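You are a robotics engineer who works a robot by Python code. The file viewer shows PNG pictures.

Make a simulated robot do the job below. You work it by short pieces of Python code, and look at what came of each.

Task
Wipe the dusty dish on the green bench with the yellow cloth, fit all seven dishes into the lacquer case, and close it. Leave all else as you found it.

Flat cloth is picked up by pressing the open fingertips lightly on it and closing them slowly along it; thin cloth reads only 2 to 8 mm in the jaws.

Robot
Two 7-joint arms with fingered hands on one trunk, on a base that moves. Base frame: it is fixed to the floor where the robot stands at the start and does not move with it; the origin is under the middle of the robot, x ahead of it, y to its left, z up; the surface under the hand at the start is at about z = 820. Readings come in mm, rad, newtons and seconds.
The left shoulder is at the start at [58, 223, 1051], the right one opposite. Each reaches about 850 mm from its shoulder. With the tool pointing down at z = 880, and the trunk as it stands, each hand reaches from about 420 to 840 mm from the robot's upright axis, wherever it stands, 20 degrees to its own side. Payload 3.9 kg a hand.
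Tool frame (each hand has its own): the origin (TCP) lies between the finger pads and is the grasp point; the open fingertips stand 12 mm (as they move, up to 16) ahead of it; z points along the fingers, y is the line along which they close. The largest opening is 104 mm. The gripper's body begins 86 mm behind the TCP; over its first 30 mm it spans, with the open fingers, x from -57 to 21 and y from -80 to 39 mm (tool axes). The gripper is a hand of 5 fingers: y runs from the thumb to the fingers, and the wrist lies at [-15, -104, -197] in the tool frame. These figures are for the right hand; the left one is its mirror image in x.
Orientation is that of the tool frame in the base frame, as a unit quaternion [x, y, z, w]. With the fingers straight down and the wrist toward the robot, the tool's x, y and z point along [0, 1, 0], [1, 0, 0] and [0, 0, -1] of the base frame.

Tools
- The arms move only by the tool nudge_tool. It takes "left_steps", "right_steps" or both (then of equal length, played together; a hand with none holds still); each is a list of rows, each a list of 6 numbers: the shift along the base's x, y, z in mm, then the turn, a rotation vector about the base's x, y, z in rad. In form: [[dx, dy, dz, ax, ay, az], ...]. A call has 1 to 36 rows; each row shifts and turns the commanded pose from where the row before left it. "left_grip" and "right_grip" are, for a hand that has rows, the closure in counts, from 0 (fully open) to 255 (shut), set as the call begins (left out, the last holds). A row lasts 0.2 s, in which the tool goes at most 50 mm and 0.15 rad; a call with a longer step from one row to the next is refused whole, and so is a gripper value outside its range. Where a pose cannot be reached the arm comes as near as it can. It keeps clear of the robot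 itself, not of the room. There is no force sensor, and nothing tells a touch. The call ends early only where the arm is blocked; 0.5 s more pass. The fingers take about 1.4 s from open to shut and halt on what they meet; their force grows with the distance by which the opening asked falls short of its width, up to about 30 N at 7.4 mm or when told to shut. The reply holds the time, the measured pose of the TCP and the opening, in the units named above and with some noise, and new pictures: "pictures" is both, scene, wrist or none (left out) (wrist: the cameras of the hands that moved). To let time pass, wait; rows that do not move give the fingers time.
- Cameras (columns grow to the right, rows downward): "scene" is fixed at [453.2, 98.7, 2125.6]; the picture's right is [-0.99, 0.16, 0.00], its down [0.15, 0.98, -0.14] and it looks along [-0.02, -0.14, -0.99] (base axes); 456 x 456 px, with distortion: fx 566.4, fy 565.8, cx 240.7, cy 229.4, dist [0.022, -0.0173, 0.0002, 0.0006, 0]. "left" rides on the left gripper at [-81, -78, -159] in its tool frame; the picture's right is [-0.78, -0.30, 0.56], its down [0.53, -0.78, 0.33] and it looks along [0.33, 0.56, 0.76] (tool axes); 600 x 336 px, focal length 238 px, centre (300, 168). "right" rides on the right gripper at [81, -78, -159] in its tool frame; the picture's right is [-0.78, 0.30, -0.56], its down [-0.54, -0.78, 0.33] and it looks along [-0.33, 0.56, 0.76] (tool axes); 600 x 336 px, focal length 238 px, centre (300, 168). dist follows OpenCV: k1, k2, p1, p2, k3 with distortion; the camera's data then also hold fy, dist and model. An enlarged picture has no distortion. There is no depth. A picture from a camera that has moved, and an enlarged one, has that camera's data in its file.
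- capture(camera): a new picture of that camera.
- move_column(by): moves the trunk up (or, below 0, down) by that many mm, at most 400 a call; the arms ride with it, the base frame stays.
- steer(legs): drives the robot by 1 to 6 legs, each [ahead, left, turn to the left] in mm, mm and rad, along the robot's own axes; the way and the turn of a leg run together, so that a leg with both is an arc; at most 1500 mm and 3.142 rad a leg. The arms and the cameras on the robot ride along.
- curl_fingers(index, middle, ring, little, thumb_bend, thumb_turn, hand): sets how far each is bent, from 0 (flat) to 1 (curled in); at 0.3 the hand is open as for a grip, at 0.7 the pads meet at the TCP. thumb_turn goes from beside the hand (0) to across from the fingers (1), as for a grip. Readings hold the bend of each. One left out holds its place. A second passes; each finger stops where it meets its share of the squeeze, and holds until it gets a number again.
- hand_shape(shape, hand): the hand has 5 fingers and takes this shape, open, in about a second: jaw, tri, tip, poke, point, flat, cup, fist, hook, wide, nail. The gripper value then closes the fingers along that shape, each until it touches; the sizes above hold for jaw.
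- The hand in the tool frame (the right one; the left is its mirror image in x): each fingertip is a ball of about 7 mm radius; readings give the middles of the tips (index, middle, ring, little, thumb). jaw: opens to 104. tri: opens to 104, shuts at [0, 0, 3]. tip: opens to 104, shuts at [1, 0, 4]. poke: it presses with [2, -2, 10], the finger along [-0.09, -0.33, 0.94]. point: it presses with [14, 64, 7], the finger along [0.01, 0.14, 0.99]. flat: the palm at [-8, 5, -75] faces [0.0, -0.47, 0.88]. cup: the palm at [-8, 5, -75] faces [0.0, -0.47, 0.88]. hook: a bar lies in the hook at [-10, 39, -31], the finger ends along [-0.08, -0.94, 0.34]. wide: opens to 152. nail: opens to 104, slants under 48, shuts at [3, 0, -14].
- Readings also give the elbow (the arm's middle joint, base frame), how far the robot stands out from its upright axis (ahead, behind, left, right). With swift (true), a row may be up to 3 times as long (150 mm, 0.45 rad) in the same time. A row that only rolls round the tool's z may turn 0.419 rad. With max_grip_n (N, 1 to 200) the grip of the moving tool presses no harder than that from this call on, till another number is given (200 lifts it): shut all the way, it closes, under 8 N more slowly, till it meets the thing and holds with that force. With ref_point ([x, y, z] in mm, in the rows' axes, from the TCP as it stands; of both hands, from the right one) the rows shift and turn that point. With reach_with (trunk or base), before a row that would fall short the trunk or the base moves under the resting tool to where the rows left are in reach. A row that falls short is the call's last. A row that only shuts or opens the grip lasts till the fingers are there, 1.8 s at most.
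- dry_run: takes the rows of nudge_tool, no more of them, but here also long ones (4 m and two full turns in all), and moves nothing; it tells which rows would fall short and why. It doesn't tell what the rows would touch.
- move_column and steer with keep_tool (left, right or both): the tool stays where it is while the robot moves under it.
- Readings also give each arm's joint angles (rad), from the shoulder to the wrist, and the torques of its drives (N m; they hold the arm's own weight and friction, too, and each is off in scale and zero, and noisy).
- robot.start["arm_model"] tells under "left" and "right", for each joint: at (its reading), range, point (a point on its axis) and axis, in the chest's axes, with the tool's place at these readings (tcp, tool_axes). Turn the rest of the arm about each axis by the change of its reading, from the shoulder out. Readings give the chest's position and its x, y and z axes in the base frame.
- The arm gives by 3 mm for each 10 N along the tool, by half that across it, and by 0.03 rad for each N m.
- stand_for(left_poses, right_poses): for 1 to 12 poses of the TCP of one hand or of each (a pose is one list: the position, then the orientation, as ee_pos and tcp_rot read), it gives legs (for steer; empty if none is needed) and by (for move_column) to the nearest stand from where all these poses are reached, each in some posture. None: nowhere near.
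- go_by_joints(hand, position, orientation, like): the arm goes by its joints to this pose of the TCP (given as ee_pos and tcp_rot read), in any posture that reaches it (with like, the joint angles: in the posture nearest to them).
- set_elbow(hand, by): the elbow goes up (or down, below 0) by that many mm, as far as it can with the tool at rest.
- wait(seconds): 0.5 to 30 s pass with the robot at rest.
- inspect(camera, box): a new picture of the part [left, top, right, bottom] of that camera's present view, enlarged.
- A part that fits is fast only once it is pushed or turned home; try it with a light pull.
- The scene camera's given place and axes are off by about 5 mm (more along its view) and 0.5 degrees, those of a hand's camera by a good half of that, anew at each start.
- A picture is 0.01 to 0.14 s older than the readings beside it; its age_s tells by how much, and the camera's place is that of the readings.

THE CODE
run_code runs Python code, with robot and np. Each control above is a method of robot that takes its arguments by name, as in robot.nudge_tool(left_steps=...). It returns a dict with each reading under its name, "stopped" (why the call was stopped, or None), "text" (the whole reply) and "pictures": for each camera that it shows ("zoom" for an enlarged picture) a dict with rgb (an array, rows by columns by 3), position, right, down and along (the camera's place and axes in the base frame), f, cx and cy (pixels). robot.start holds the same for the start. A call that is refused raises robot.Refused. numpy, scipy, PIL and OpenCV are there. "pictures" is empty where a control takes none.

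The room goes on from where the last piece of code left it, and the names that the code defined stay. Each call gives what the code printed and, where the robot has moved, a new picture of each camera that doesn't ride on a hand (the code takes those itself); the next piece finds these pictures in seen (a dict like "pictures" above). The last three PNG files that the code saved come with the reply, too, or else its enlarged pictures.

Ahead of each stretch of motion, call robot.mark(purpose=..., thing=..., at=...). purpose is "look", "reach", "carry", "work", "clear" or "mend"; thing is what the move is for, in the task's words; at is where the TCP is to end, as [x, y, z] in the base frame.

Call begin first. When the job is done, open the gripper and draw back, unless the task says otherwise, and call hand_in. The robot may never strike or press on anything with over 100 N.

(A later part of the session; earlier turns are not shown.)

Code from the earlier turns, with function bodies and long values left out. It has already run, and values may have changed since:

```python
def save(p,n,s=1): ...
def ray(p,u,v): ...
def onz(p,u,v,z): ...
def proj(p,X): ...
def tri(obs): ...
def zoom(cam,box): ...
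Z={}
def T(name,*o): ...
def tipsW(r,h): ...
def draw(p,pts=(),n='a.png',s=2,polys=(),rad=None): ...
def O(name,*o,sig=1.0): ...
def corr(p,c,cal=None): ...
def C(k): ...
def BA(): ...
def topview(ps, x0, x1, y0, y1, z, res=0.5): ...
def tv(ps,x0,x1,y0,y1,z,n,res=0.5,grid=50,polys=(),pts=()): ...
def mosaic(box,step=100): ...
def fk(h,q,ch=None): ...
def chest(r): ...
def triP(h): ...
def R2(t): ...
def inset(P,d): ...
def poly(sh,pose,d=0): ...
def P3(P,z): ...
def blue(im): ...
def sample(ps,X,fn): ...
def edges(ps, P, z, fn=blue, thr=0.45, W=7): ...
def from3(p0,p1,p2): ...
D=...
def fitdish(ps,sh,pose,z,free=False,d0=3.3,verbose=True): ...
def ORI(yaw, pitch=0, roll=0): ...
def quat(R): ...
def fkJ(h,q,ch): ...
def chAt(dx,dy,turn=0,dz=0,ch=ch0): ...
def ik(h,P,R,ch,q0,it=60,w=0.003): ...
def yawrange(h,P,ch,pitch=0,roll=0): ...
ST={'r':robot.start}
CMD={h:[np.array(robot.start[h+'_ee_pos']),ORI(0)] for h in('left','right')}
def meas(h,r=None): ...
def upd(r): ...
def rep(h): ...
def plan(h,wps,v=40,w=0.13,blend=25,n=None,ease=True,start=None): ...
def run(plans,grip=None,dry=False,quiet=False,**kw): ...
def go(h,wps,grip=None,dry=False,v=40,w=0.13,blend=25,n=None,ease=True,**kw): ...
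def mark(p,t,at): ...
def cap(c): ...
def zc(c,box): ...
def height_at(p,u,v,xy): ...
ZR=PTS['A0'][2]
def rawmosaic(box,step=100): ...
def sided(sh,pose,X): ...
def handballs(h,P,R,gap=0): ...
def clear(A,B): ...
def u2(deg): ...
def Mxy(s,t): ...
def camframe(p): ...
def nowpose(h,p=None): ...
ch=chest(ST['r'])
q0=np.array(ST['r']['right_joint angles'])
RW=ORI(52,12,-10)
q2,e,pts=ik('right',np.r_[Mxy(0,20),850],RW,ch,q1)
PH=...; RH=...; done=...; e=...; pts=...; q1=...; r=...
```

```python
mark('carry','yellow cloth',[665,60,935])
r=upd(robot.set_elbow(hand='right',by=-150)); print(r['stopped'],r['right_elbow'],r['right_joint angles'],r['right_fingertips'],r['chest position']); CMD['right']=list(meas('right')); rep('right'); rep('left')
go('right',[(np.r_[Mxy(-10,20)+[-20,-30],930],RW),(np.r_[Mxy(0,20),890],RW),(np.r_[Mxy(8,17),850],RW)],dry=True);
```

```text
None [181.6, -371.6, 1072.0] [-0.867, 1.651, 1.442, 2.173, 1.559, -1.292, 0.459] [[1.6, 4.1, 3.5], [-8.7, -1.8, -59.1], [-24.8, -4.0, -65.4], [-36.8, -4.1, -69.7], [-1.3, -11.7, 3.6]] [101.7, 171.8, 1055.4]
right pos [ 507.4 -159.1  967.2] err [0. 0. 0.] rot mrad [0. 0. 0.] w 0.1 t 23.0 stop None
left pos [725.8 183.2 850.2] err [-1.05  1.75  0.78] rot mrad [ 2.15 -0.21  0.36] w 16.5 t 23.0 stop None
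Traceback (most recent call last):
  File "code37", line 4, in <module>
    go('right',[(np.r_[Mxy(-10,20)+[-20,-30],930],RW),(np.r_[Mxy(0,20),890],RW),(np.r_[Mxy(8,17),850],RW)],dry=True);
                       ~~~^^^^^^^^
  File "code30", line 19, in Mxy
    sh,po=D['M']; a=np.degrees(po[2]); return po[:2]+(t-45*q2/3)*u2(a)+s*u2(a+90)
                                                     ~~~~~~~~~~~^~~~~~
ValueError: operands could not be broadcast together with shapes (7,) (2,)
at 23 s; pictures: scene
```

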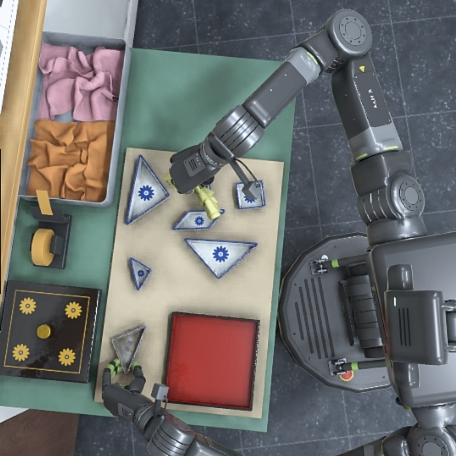

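```python
q2=np.sqrt(2)
print(ST['r']['left_fingertips'])
draw(zc('scene',[85,310,185,410]),tipsW(ST['r'],'left')[[0,1,4]],'b.png',rad=7,polys=[P3(poly(*D['M'],1),ZR-1)])
ch=chest(ST['r']); q0=np.array(ST['r']['right_joint angles'])
for PH,RH in[(np.array([665,60,955.]),RW),(np.array([610,-40,985.]),ORI(35,5,-5)),(np.array([540,-130,985.]),ORI(25,5,-5))]:
    q1,e,pts=ik('right',PH,RH,ch,[1.55,0.88,-1.1,1.55,1.75,-1.15,-0.05],w=1e-5); print(q1,e,pts[3])
    print(np.array([fkJ('right',q0+(q1-q0)*t,ch)[0] for t in np.linspace(0,1,7)]).T)
for R in(RW,ORI(30,10,-20),ORI(70,20,0),ORI(45,30,-10)):
    go('right',[(np.r_[Mxy(-10,20)+[-20,-30],930],R),(np.r_[Mxy(0,20),890],R),(np.r_[Mxy(8,17),850],R)],dry=True);
```

```text
[[-9.2, 18.1, 3.4], [7.1, 8.8, 3.6], [25.4, -4.5, -65.3], [37.3, -6.2, -70.2], [-0.2, -18.0, 2.9]]
[ 1.62  0.76 -1.15  1.53  1.77 -1.08 -0.16] 4.950483835471261e-08 [ 390.14 -260.34 1026.3 ]
[[ 506.53  509.88  524.72  560.81  606.25  641.59  665.  ]
 [-157.2  -213.05 -226.03 -187.37 -107.    -12.4    60.  ]
 [ 969.7   958.84  931.25  906.89  905.27  925.86  955.  ]]
[ 1.62  1.02 -1.02  1.83  1.56 -1.29  0.22] 5.536730039961511e-08 [ 327.35 -318.36 1037.35]
[[ 506.53  506.3   513.24  533.91  563.21  590.24  610.  ]
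 [-157.2  -200.2  -213.82 -193.48 -145.75  -87.17  -40.  ]
 [ 969.7   967.34  954.43  942.25  942.83  958.86  985.  ]]
[ 1.35  1.35 -0.7   2.04  1.62 -1.31  0.27] 8.991359673813038e-07 [ 224.24 -365.86 1031.21]
[[ 506.53  503.93  503.59  507.96  517.08  528.73  540.  ]
 [-157.2  -179.87 -191.38 -189.57 -175.52 -153.47 -130.  ]
 [ 969.7   973.03  972.23  969.94  969.87  974.71  985.  ]]
13 rows: right hand would fall short: row 10, 11, 12 (row 10: joint 1, 2 at its end (1 is at the shoulder); short by 5.0 mm and 0.0 rad; another posture of the arm reaches the last pose; with reach_with the robot looks for a place from which the rows are in reach)
right fingertips at the last pose, as now bent (base frame): [[717.0, 159.0, 848.0], [723.0, 131.0, 905.0], [735.0, 119.0, 908.0], [744.0, 109.0, 910.0], [711.0, 145.0, 845.0]]
13 rows: right hand would fall short: row 11, 12, 13 (row 11: joint 1, 2 at its end (1 is at the shoulder); short by 19.0 mm and 0.0 rad; another posture of the arm reaches the last pose; with reach_with the robot looks for a place from which the rows are in reach)
right fingertips at the last pose, as now bent (base frame): [[719.0, 158.0, 848.0], [721.0, 123.0, 902.0], [728.0, 107.0, 901.0], [733.0, 96.0, 902.0], [707.0, 148.0, 845.0]]
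13 rows: right hand would fall short: row 11, 12, 13 (row 11: joint 1, 2 at its end (1 is at the shoulder); short by 34.0 mm and 0.0 rad; another posture of the arm reaches the last pose; with reach_with the robot looks for a place from which the rows are in reach)
right fingertips at the last pose, as now bent (base frame): [[716.0, 159.0, 848.0], [717.0, 130.0, 905.0], [731.0, 120.0, 910.0], [741.0, 114.0, 914.0], [714.0, 144.0, 844.0]]
13 rows: right hand would fall short: row 11, 12, 13 (row 11: joint 1, 2, 5 at its end (1 is at the shoulder); short by 6.0 mm and 0.0 rad; another posture of the arm reaches the last pose; with reach_with the robot looks for a place from which the rows are in reach)
right fingertips at the last pose, as now bent (base frame): [[718.0, 159.0, 849.0], [709.0, 119.0, 898.0], [718.0, 105.0, 900.0], [725.0, 94.0, 902.0], [711.0, 147.0, 842.0]]
at 24 s; pictures: scene, b.png
```

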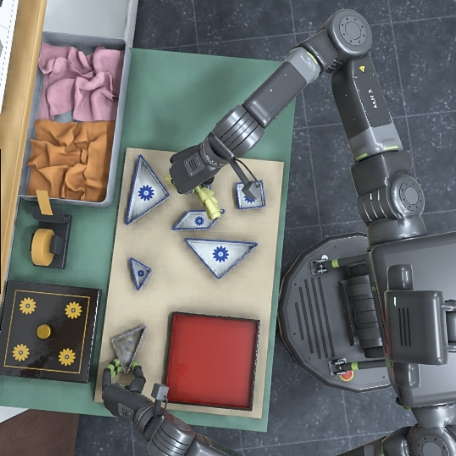

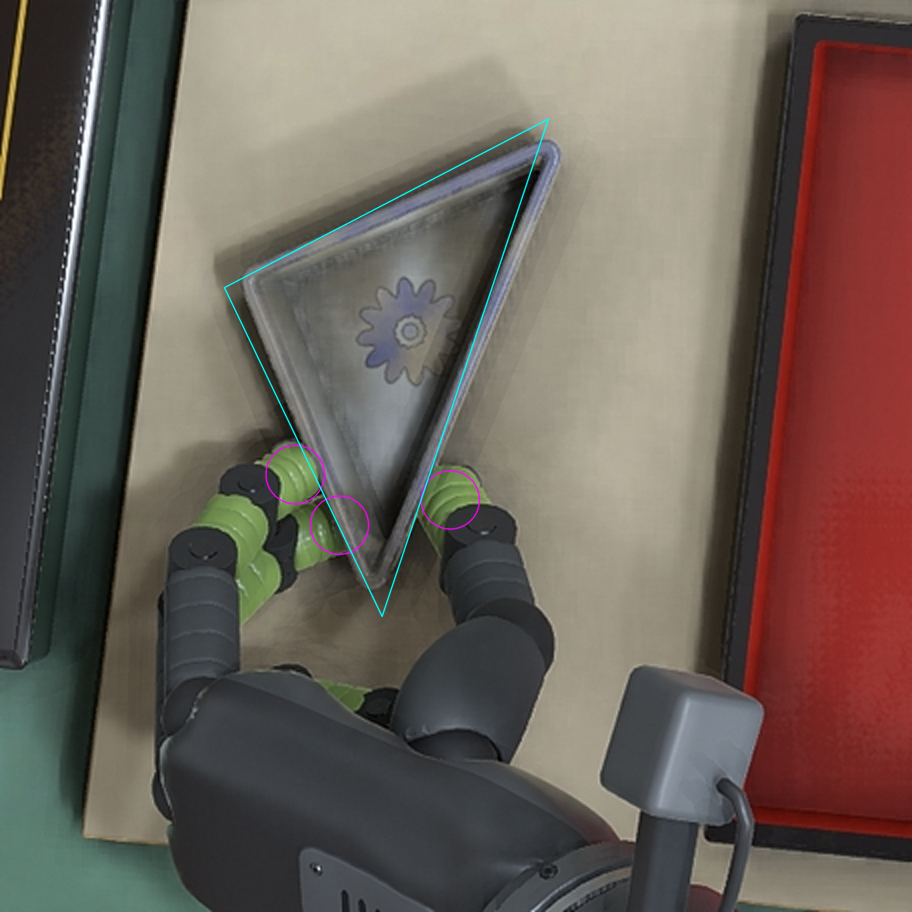

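```python
done=False
for PH,RH in[(np.array([610,-40,990.]),ORI(35,5,-5)),(np.array([545,-125,995.]),ORI(25,5,-5))]:
    q1,e,pts=ik('right',PH,RH,ch,[1.55,0.88,-1.1,1.55,1.75,-1.15,-0.05],w=1e-5); print(q1,e,pts[3])
    mark('carry','yellow cloth',PH)
    try:
        r=upd(robot.go_by_joints(hand='right',position=PH.tolist(),orientation=quat(RH),like=q1.tolist())); done=True; break
    except robot.Refused as ex: print(ex)
if done:
    CMD['right']=[PH,RH]; rep('right'); print(r['right_elbow'],r['right_joint angles'],r['right_fingertips']); rep('left')
    save(cap('left'),'a.png',2); save(cap('right'),'b.png',2); save(zoom('scene',[70,230,250,410]),'c.png',2)
```

```text
[ 1.62  1.01 -1.01  1.82  1.56 -1.3   0.22] 9.294782476008633e-08 [ 329.03 -317.22 1038.31]
right pos [611.2 -40.5 989.6] err [ 1.2 -0.5 -0.4] rot mrad [-0.11  3.26  1.26] w 0.1 t 29.0 stop None
[328.6, -316.8, 1029.6] [1.578, 0.991, -0.939, 1.826, 1.539, -1.339, 0.22] [[1.6, 4.1, 3.5], [-8.7, -1.8, -59.1], [-24.8, -4.0, -65.4], [-36.8, -4.1, -69.7], [0.4, -11.3, 3.2]]
left pos [725.6 182.6 849.5] err [-1.25  1.15  0.08] rot mrad [5.87 3.18 2.44] w 16.5 t 29.0 stop None
at 30 s; pictures: scene, a.png, b.png, c.png
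```

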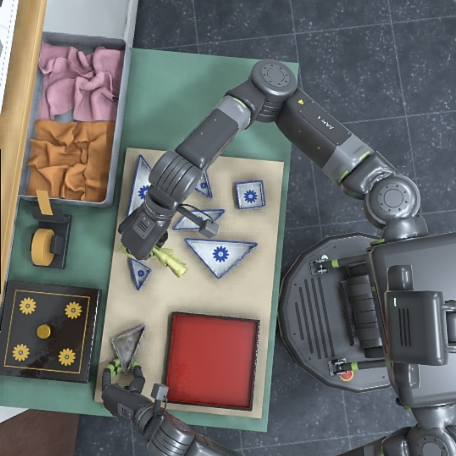

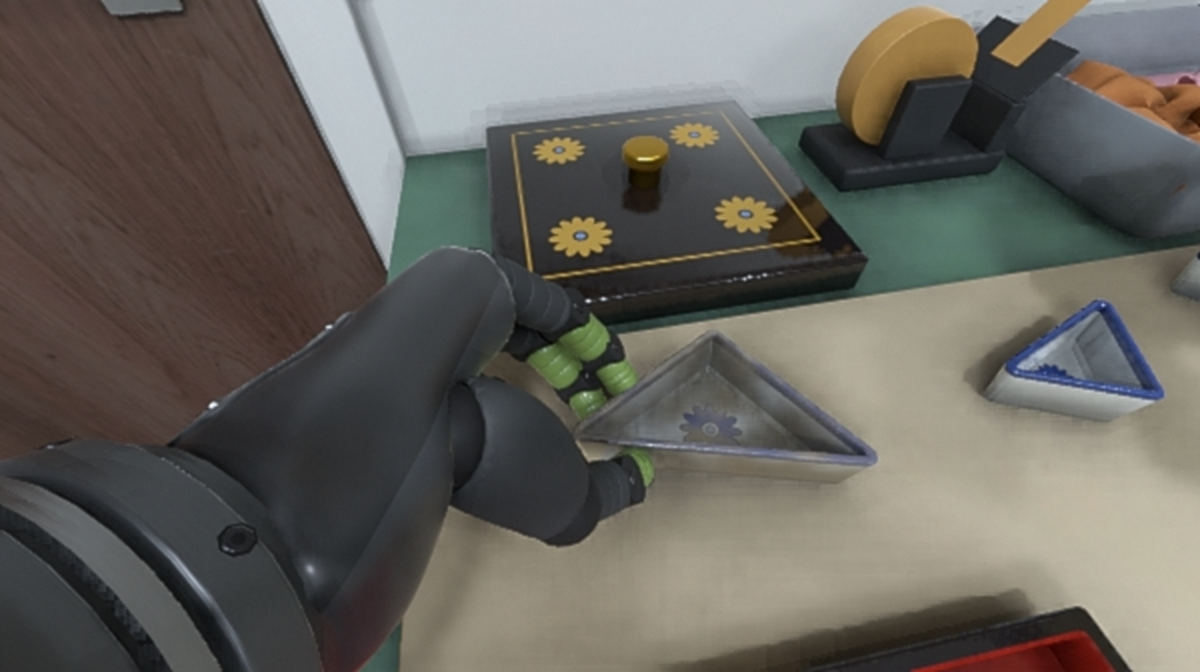

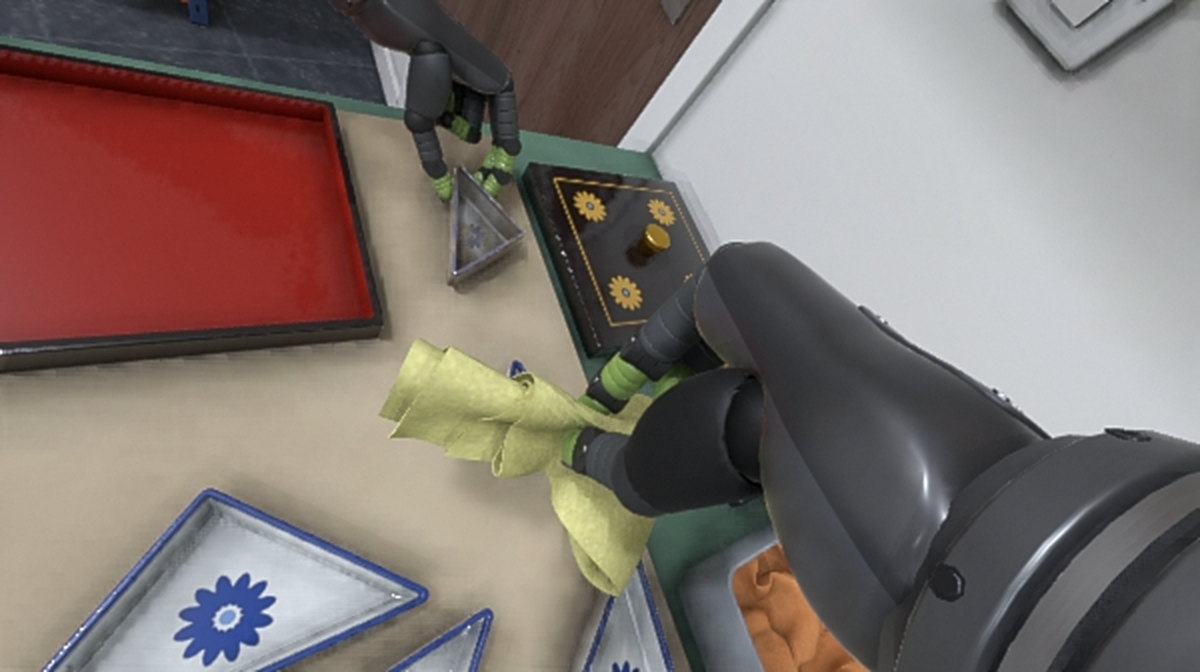

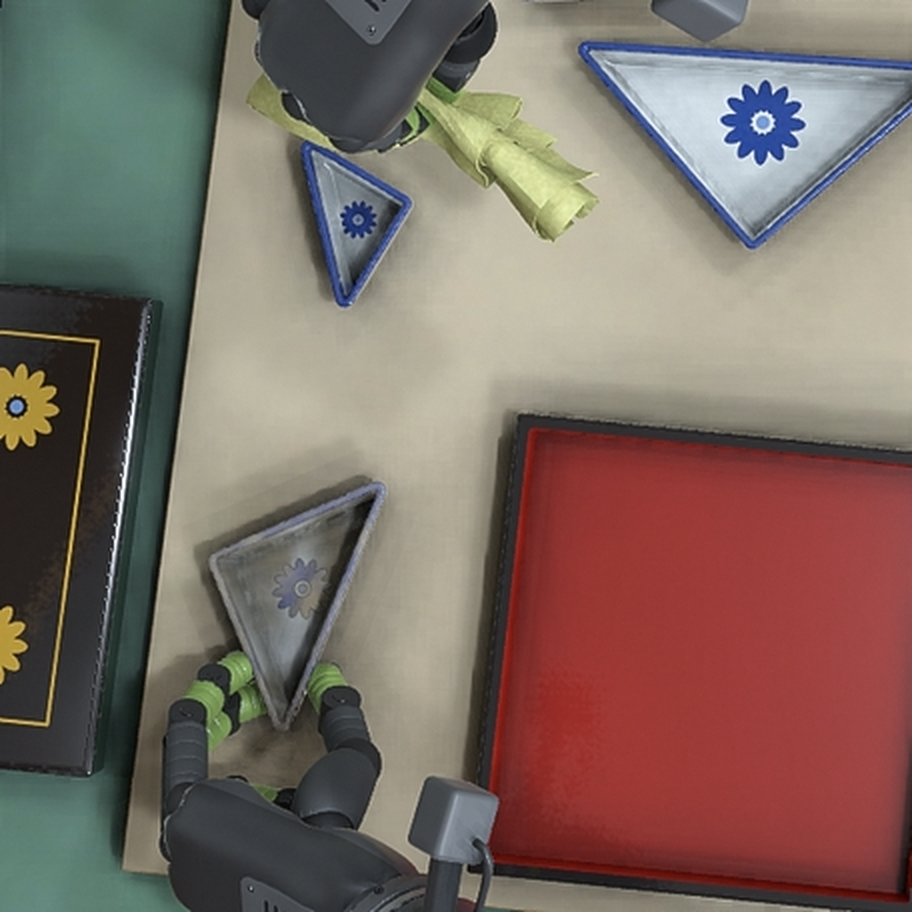

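```python
p=zc('scene',[70,230,250,410])
c=[onz(p,u/2,v/2,ZR)[:2] for u,v in[(214,560),(378,488),(283,723)]]; po=from3(*c); po[:2]=onz(p,303/2,589/2,837.4)[:2]; D['M']=('M',po); print(po[:2],np.degrees(po[2]))
aM=np.degrees(po[2])
def WP(s,t,z,R): return np.r_[Mxy(s,t),z]-R@[1,-3.6,3.4]   # middle of the two tips at dish coords
RW=ORI(aM+82,8,-6)
mark('carry','yellow cloth',WP(-3,24,885,RW))
wp=[(WP(-18,24,925,RW),RW),(WP(-3,24,885,RW),RW)]
go('right',wp+[(WP(-3,24,846,RW),RW),(WP(14,17,846,RW),RW)],dry=True)
r=go('right',wp,v=32); print(r['right_elbow'],r['right_joint angles'],r['chest position']); rep('left')
save(zoom('left',[230,100,530,300]),'a.png',2); save(zoom('right',[130,100,450,300]),'b.png',2)
```

```text
[714.09 142.96] -29.91527484237123
10 rows: every row is in reach
right fingertips at the last pose, as now bent (base frame): [[721.0, 164.0, 847.0], [726.0, 142.0, 907.0], [738.0, 130.0, 911.0], [747.0, 121.0, 914.0], [714.0, 151.0, 845.0]]
right pos [719.1 141.5 888.6] err [ 1.11  0.91 -0.15] rot mrad [-0.83  3.23 -3.4 ] w 0.1 t 32.0 stop None
[439.5, -170.1, 987.6] [1.504, 0.429, -1.084, 1.285, 1.456, -1.107, -0.141] [101.2, 174.0, 1055.3]
left pos [726.  183.5 849. ] err [-0.85  2.05 -0.42] rot mrad [ 0.92  1.25 -0.11] w 15.4 t 32.0 stop None
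at 32 s; pictures: scene, a.png, b.png
```

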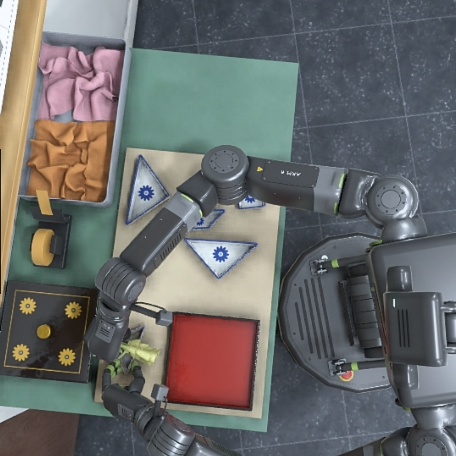

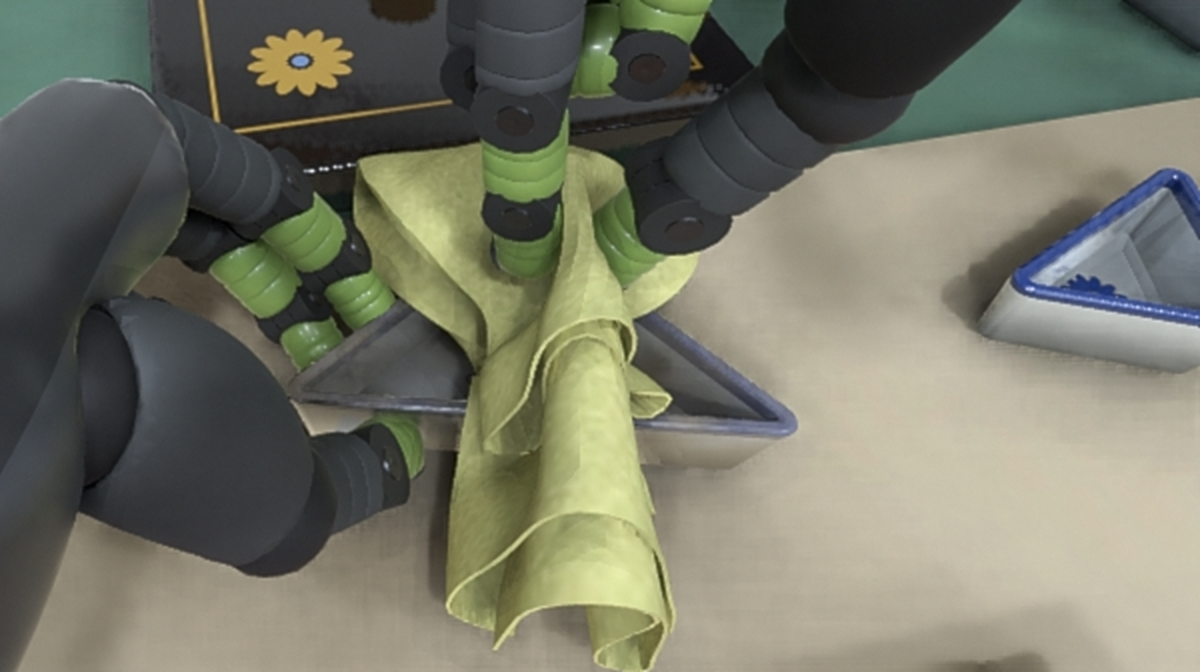

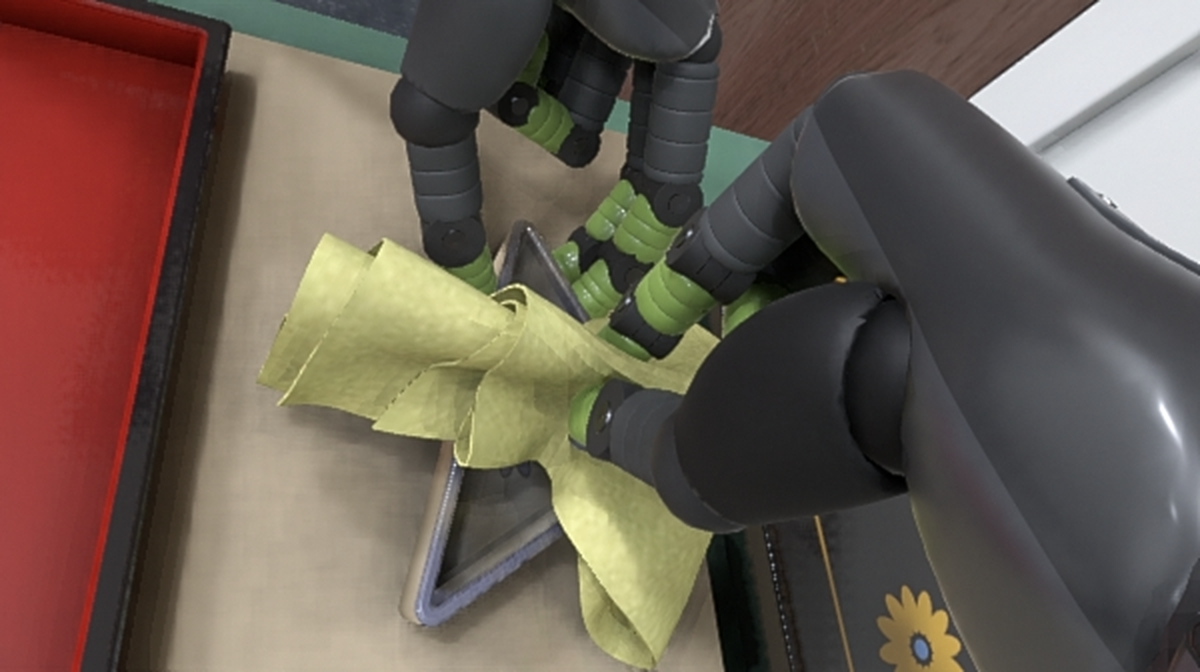

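```python
RW=ORI(aM+85,2,-4)
mark('work','dusty dish',WP(0,24,846,RW))
r=go('right',[(WP(0,24,846,RW),RW)],v=10); print(r['right_elbow'],r['right_joint torques'],r['right_fingertips']); rep('left'); print(nowpose('right')[0]-CMD['right'][0])
save(zoom('left',[230,100,530,300]),'a.png',2); save(zoom('right',[130,100,450,300]),'b.png',2)
```

```text
right pos [720.1 144.1 852.9] err [0.59 0.38 3.45] rot mrad [-0.86 -1.88 -1.83] w 0.1 t 33.8 stop None
[443.0, -145.7, 984.9] [15.45, -0.16, 3.32, 1.52, 0.01, -0.07, -0.1] [[1.6, 4.1, 3.5], [-8.7, -1.8, -59.1], [-24.8, -4.0, -65.4], [-36.8, -4.1, -69.7], [0.4, -11.3, 3.2]]
left pos [726.4 183.6 849.7] err [-0.45  2.15  0.28] rot mrad [0.86 2.13 2.57] w 13.9 t 33.8 stop None
[-0.05  0.63  3.01]
at 34 s; pictures: scene, a.png, b.png
```

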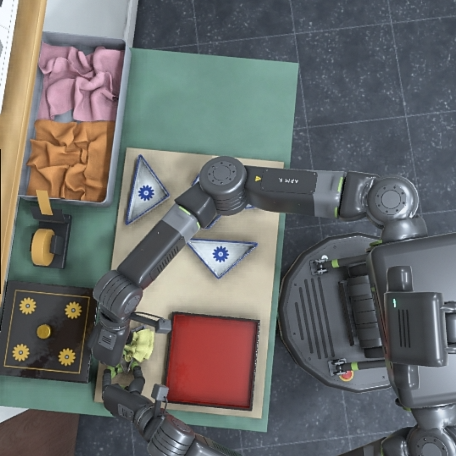

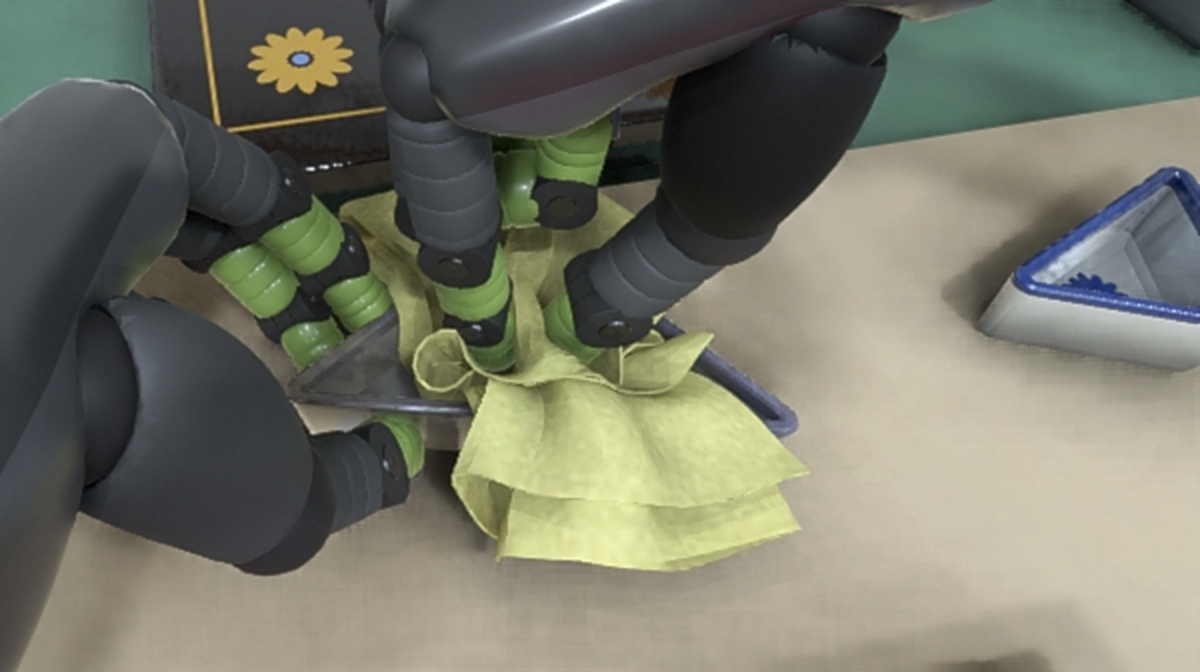

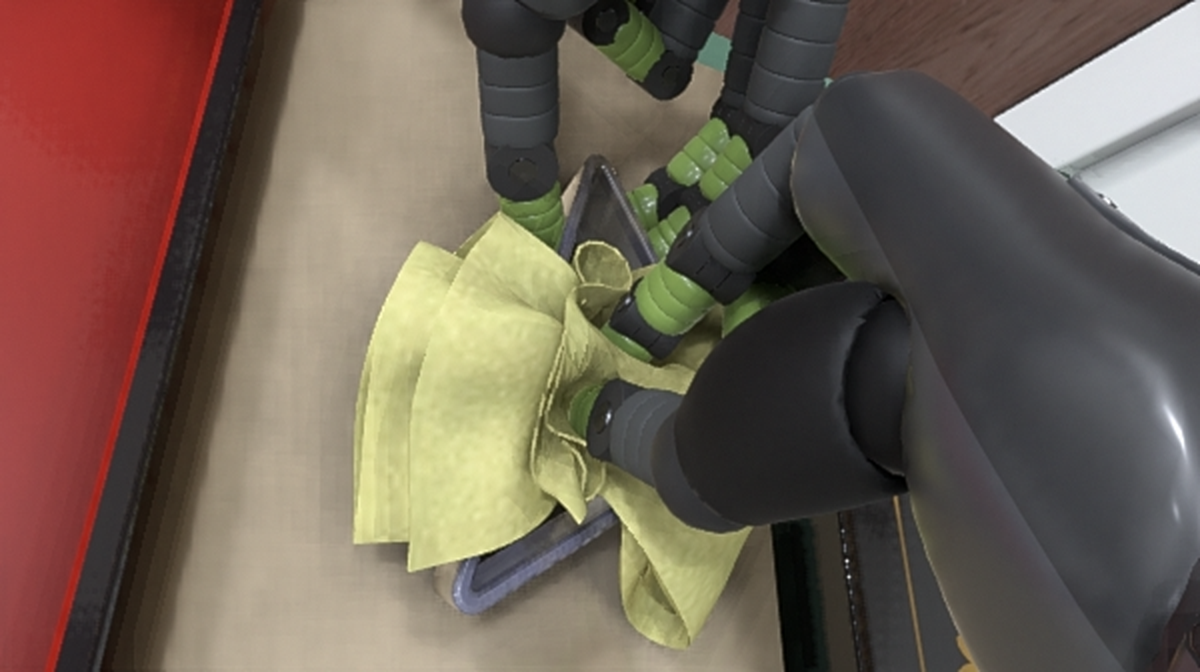

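```python
def W(s,t,z=847,pi=2,yaw=85,ro=-4):
    R=ORI(aM+yaw,pi,ro); return (WP(s,t,z,R),R)
loop=[W(13,18,pi=10),W(0,31),W(-13,18,pi=-5)]
wp=loop*2+[W(0,20)]
go('right',wp,dry=True,v=7,blend=3)
r=go('right',wp,v=7,blend=3); print(r['right_fingertips']); rep('left'); print(r['left_fingertips'])
save(zoom('left',[230,100,530,300]),'a.png',2); save(zoom('right',[130,100,450,300]),'b.png',2)
```

```text
20 rows: every row is in reach
right fingertips at the last pose, as now bent (base frame): [[716.0, 150.0, 846.0], [724.0, 135.0, 908.0], [737.0, 124.0, 913.0], [746.0, 116.0, 917.0], [709.0, 137.0, 847.0]]
right pos [715.  143.9 851.5] err [-1.05 -1.81  1.05] rot mrad [-0.32  0.08 -3.68] w 0.1 t 38.4 stop None
[[1.6, 4.1, 3.5], [-8.7, -1.8, -59.1], [-24.8, -4.0, -65.4], [-36.8, -4.1, -69.7], [-0.5, -11.6, 2.8]]
left pos [726.4 183.4 850. ] err [-0.45  1.95  0.58] rot mrad [ 0.92  1.25 -0.11] w 12.7 t 38.4 stop None
[[-7.4, 15.4, 4.3], [8.6, 8.3, 4.3], [25.4, -4.5, -65.3], [37.3, -6.2, -70.2], [0.3, -18.3, 3.1]]
at 38 s; pictures: scene, a.png, b.png
```

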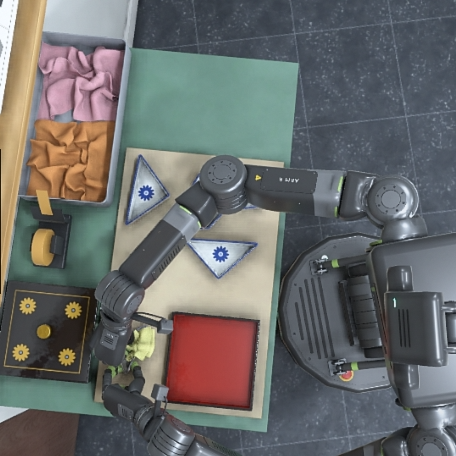

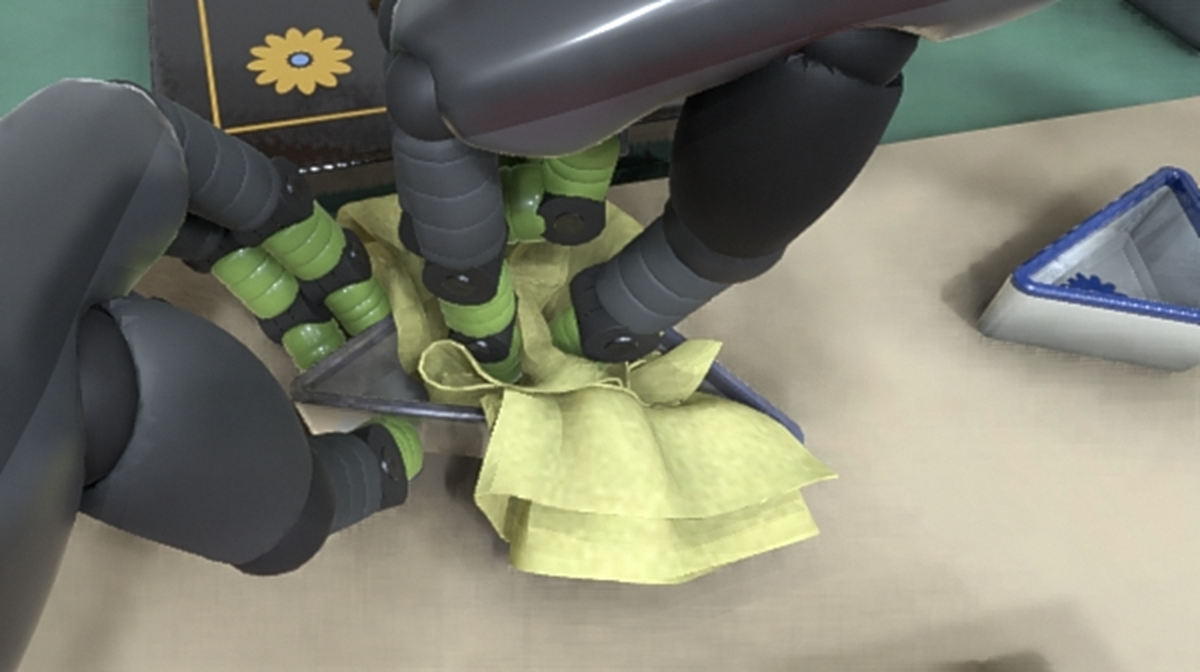

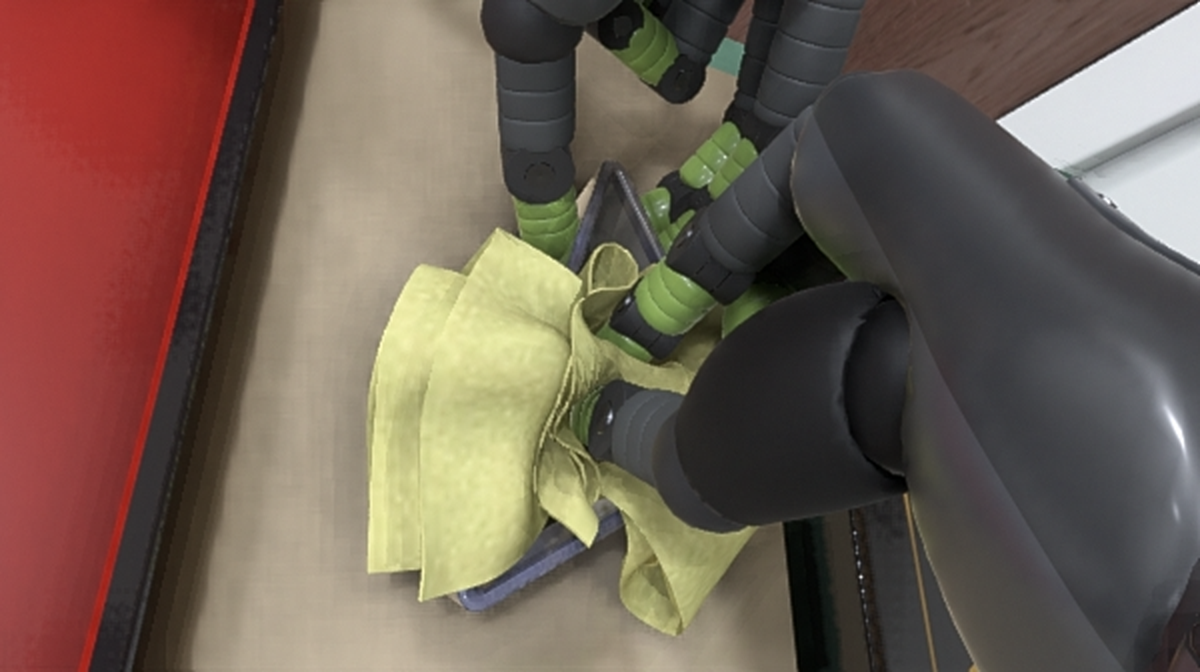

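```python
save(zoom('left',[285,170,385,226]),'a.png',2); save(zoom('left',[370,170,470,226]),'b.png',2); save(zoom('right',[215,240,315,296]),'c.png',2)
```

```text
at 38 s; pictures: a.png, b.png, c.png
```

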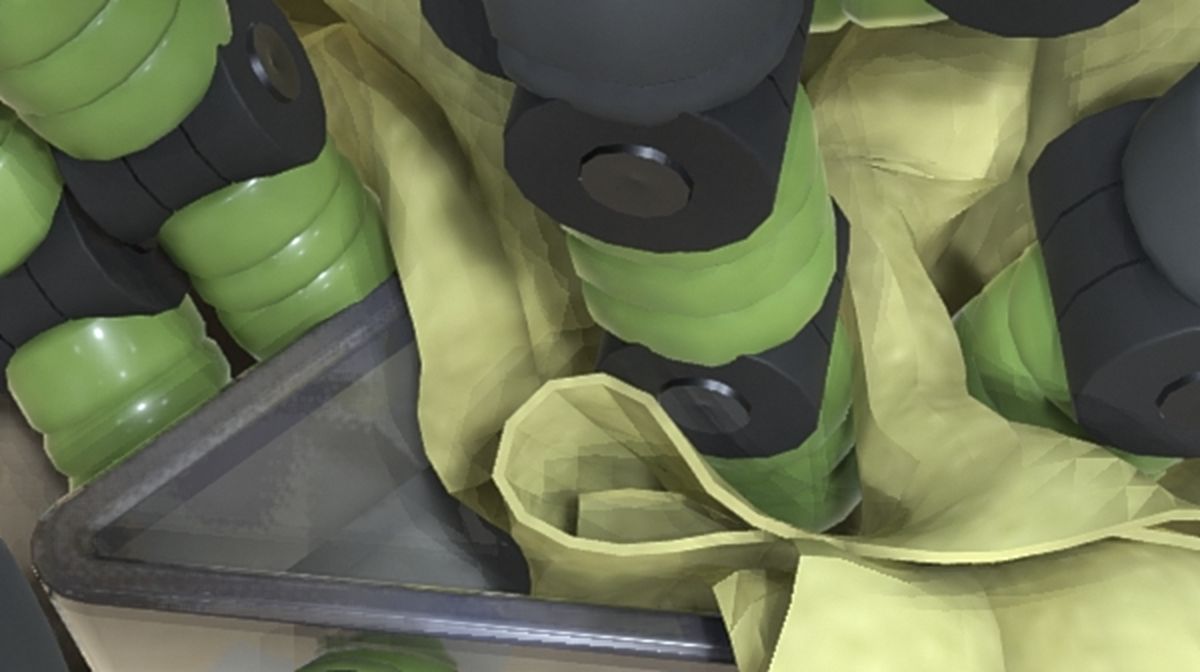

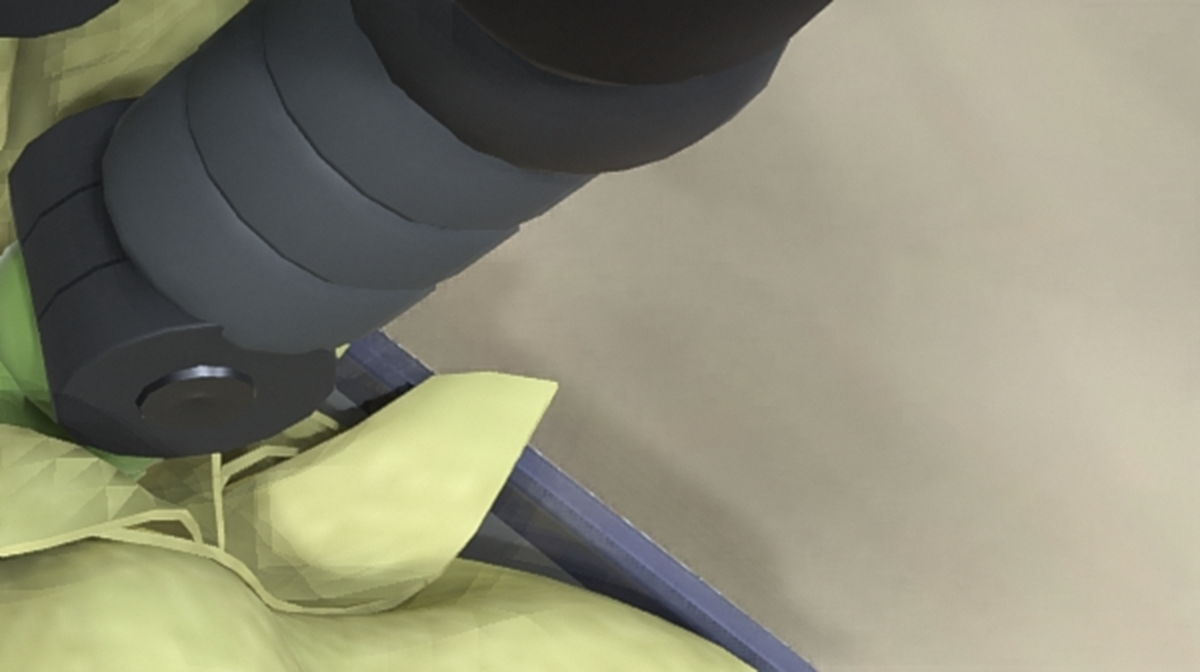

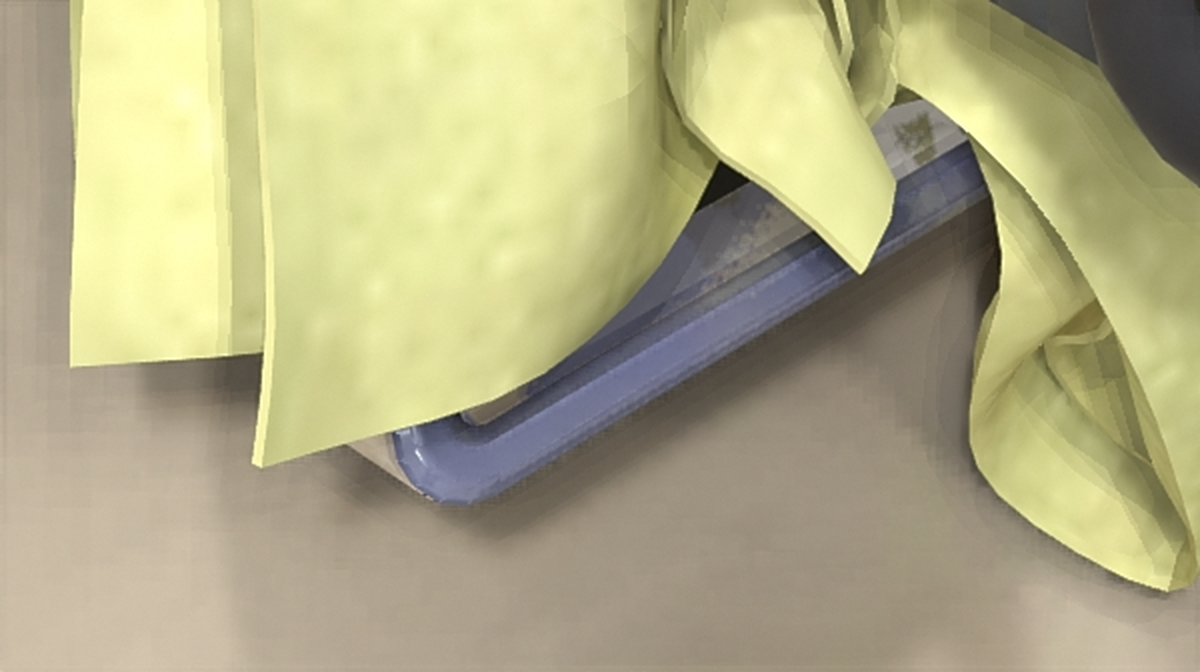

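```python
wp=[W(-10,18,850,pi=0),W(-22,14,866,pi=0),W(-70,10,872,pi=4)]
mark('work','dusty dish',wp[-1][0])
r=go('right',wp,v=12,blend=5); rep('left')
save(zoom('left',[270,140,470,260]),'a.png',2); save(zoom('right',[160,90,360,202]),'b.png',2); save(zoom('scene',[85,310,165,390]),'c.png',2)
```

```text
right pos [671.7  89.  875.1] err [-0.7  -0.93 -0.46] rot mrad [-3.87  5.78  1.13] w 0.1 t 40.6 stop None
left pos [726.4 183.7 849. ] err [-0.45  2.25 -0.42] rot mrad [ 0.92  1.25 -0.11] w 0.0 t 40.6 stop None
at 41 s; pictures: scene, a.png, b.png, c.png
```

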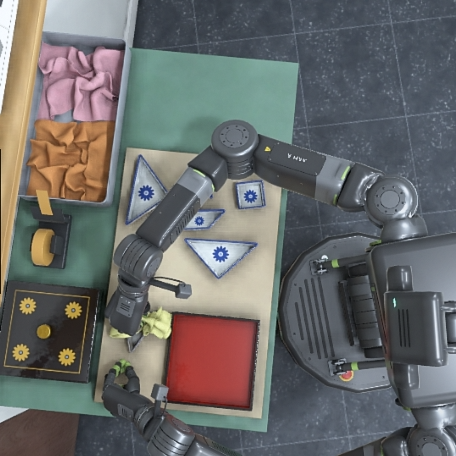

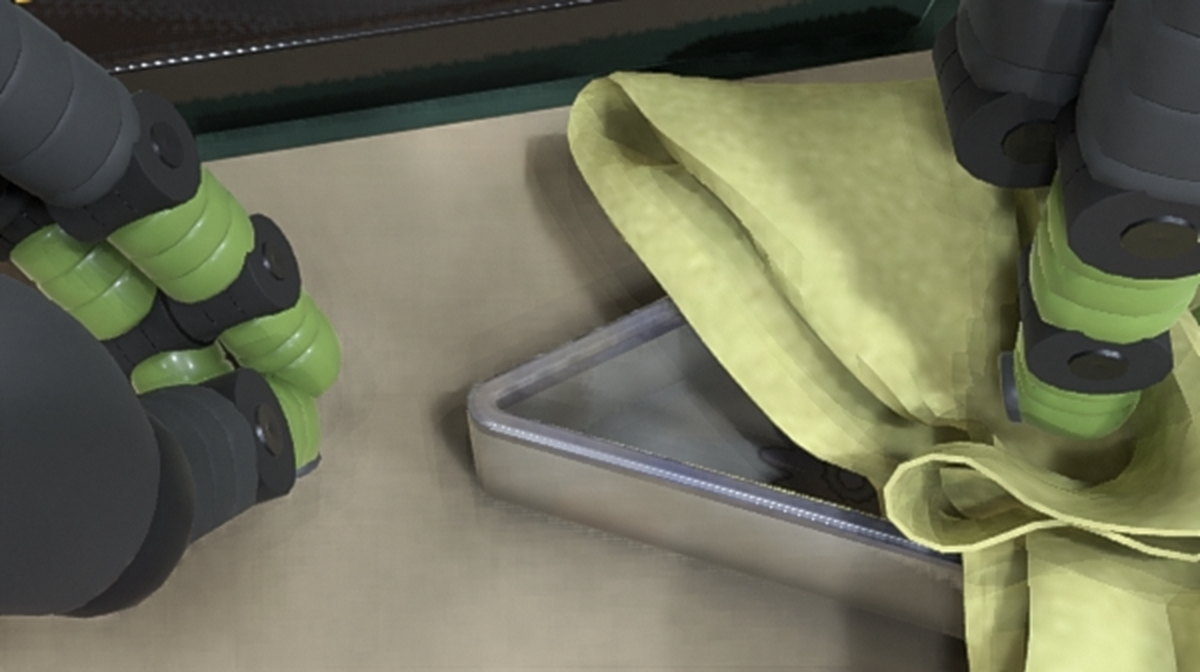

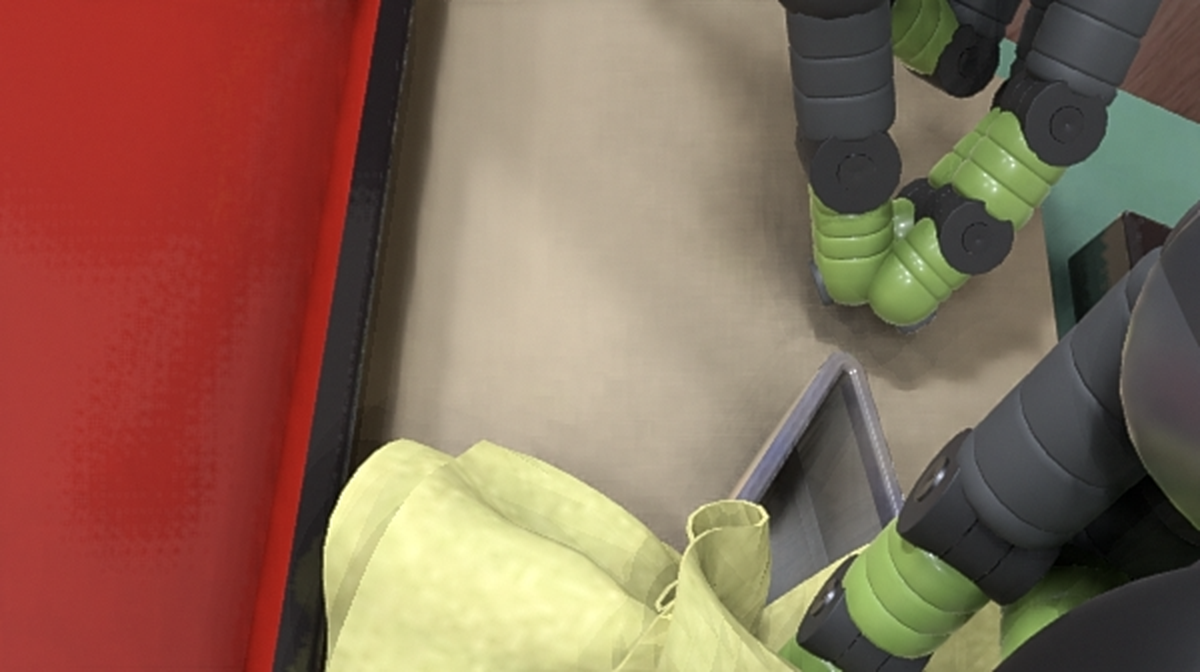

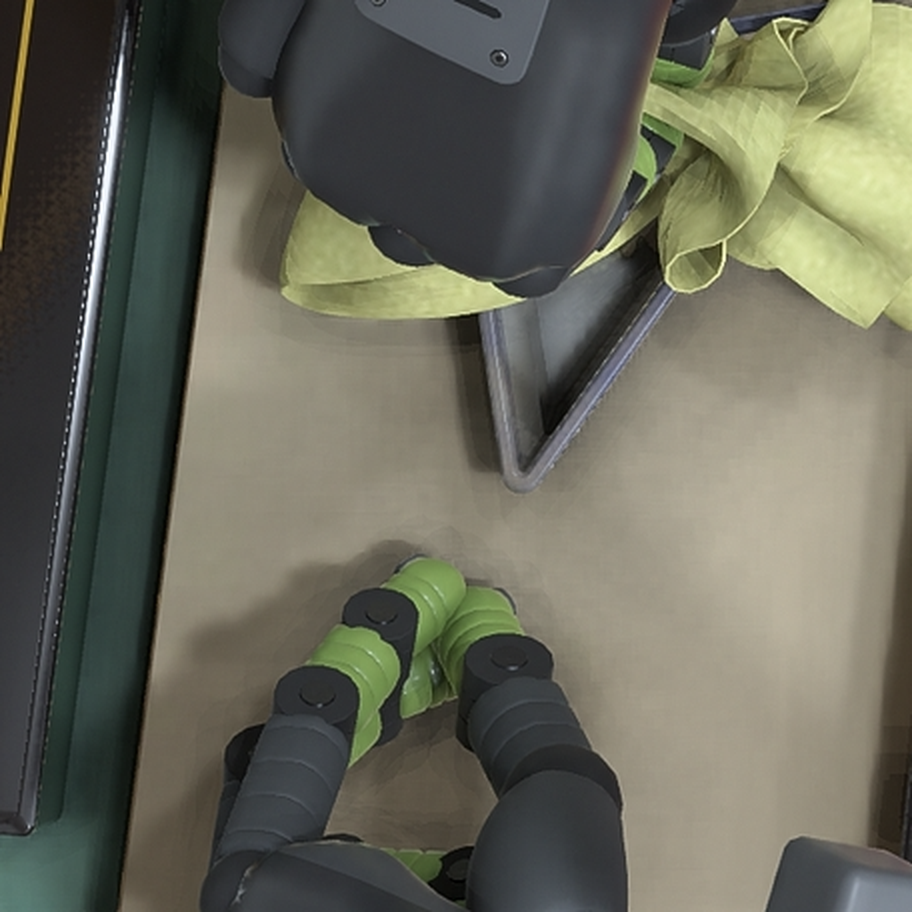

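```python
P=CMD['right'][0]; R=CMD['right'][1]
wp=[(P+[0,0,40],R),(P+[-15,-65,62],R)]
mark('mend','dusty dish',wp[-1][0])
r=go('right',wp,v=22,blend=15); rep('left')
Z['l_M3']=zoom('left',[330,140,530,270]); save(Z['l_M3'],'a.png',2); Z['r_M3']=zoom('right',[160,60,360,172]); save(Z['r_M3'],'b.png',2); Z['s_M3']=zoom('scene',[100,290,180,370]); save(Z['s_M3'],'c.png',2)
```

```text
right pos [657.5  23.4 937.7] err [ 0.1  -1.53  0.14] rot mrad [-0.75  2.85 -2.86] w 0.1 t 42.9 stop None
left pos [726.4 183.4 849.1] err [-0.45  1.95 -0.32] rot mrad [ 0.92  1.25 -0.11] w 0.0 t 42.9 stop None
at 43 s; pictures: scene, a.png, b.png, c.png
```

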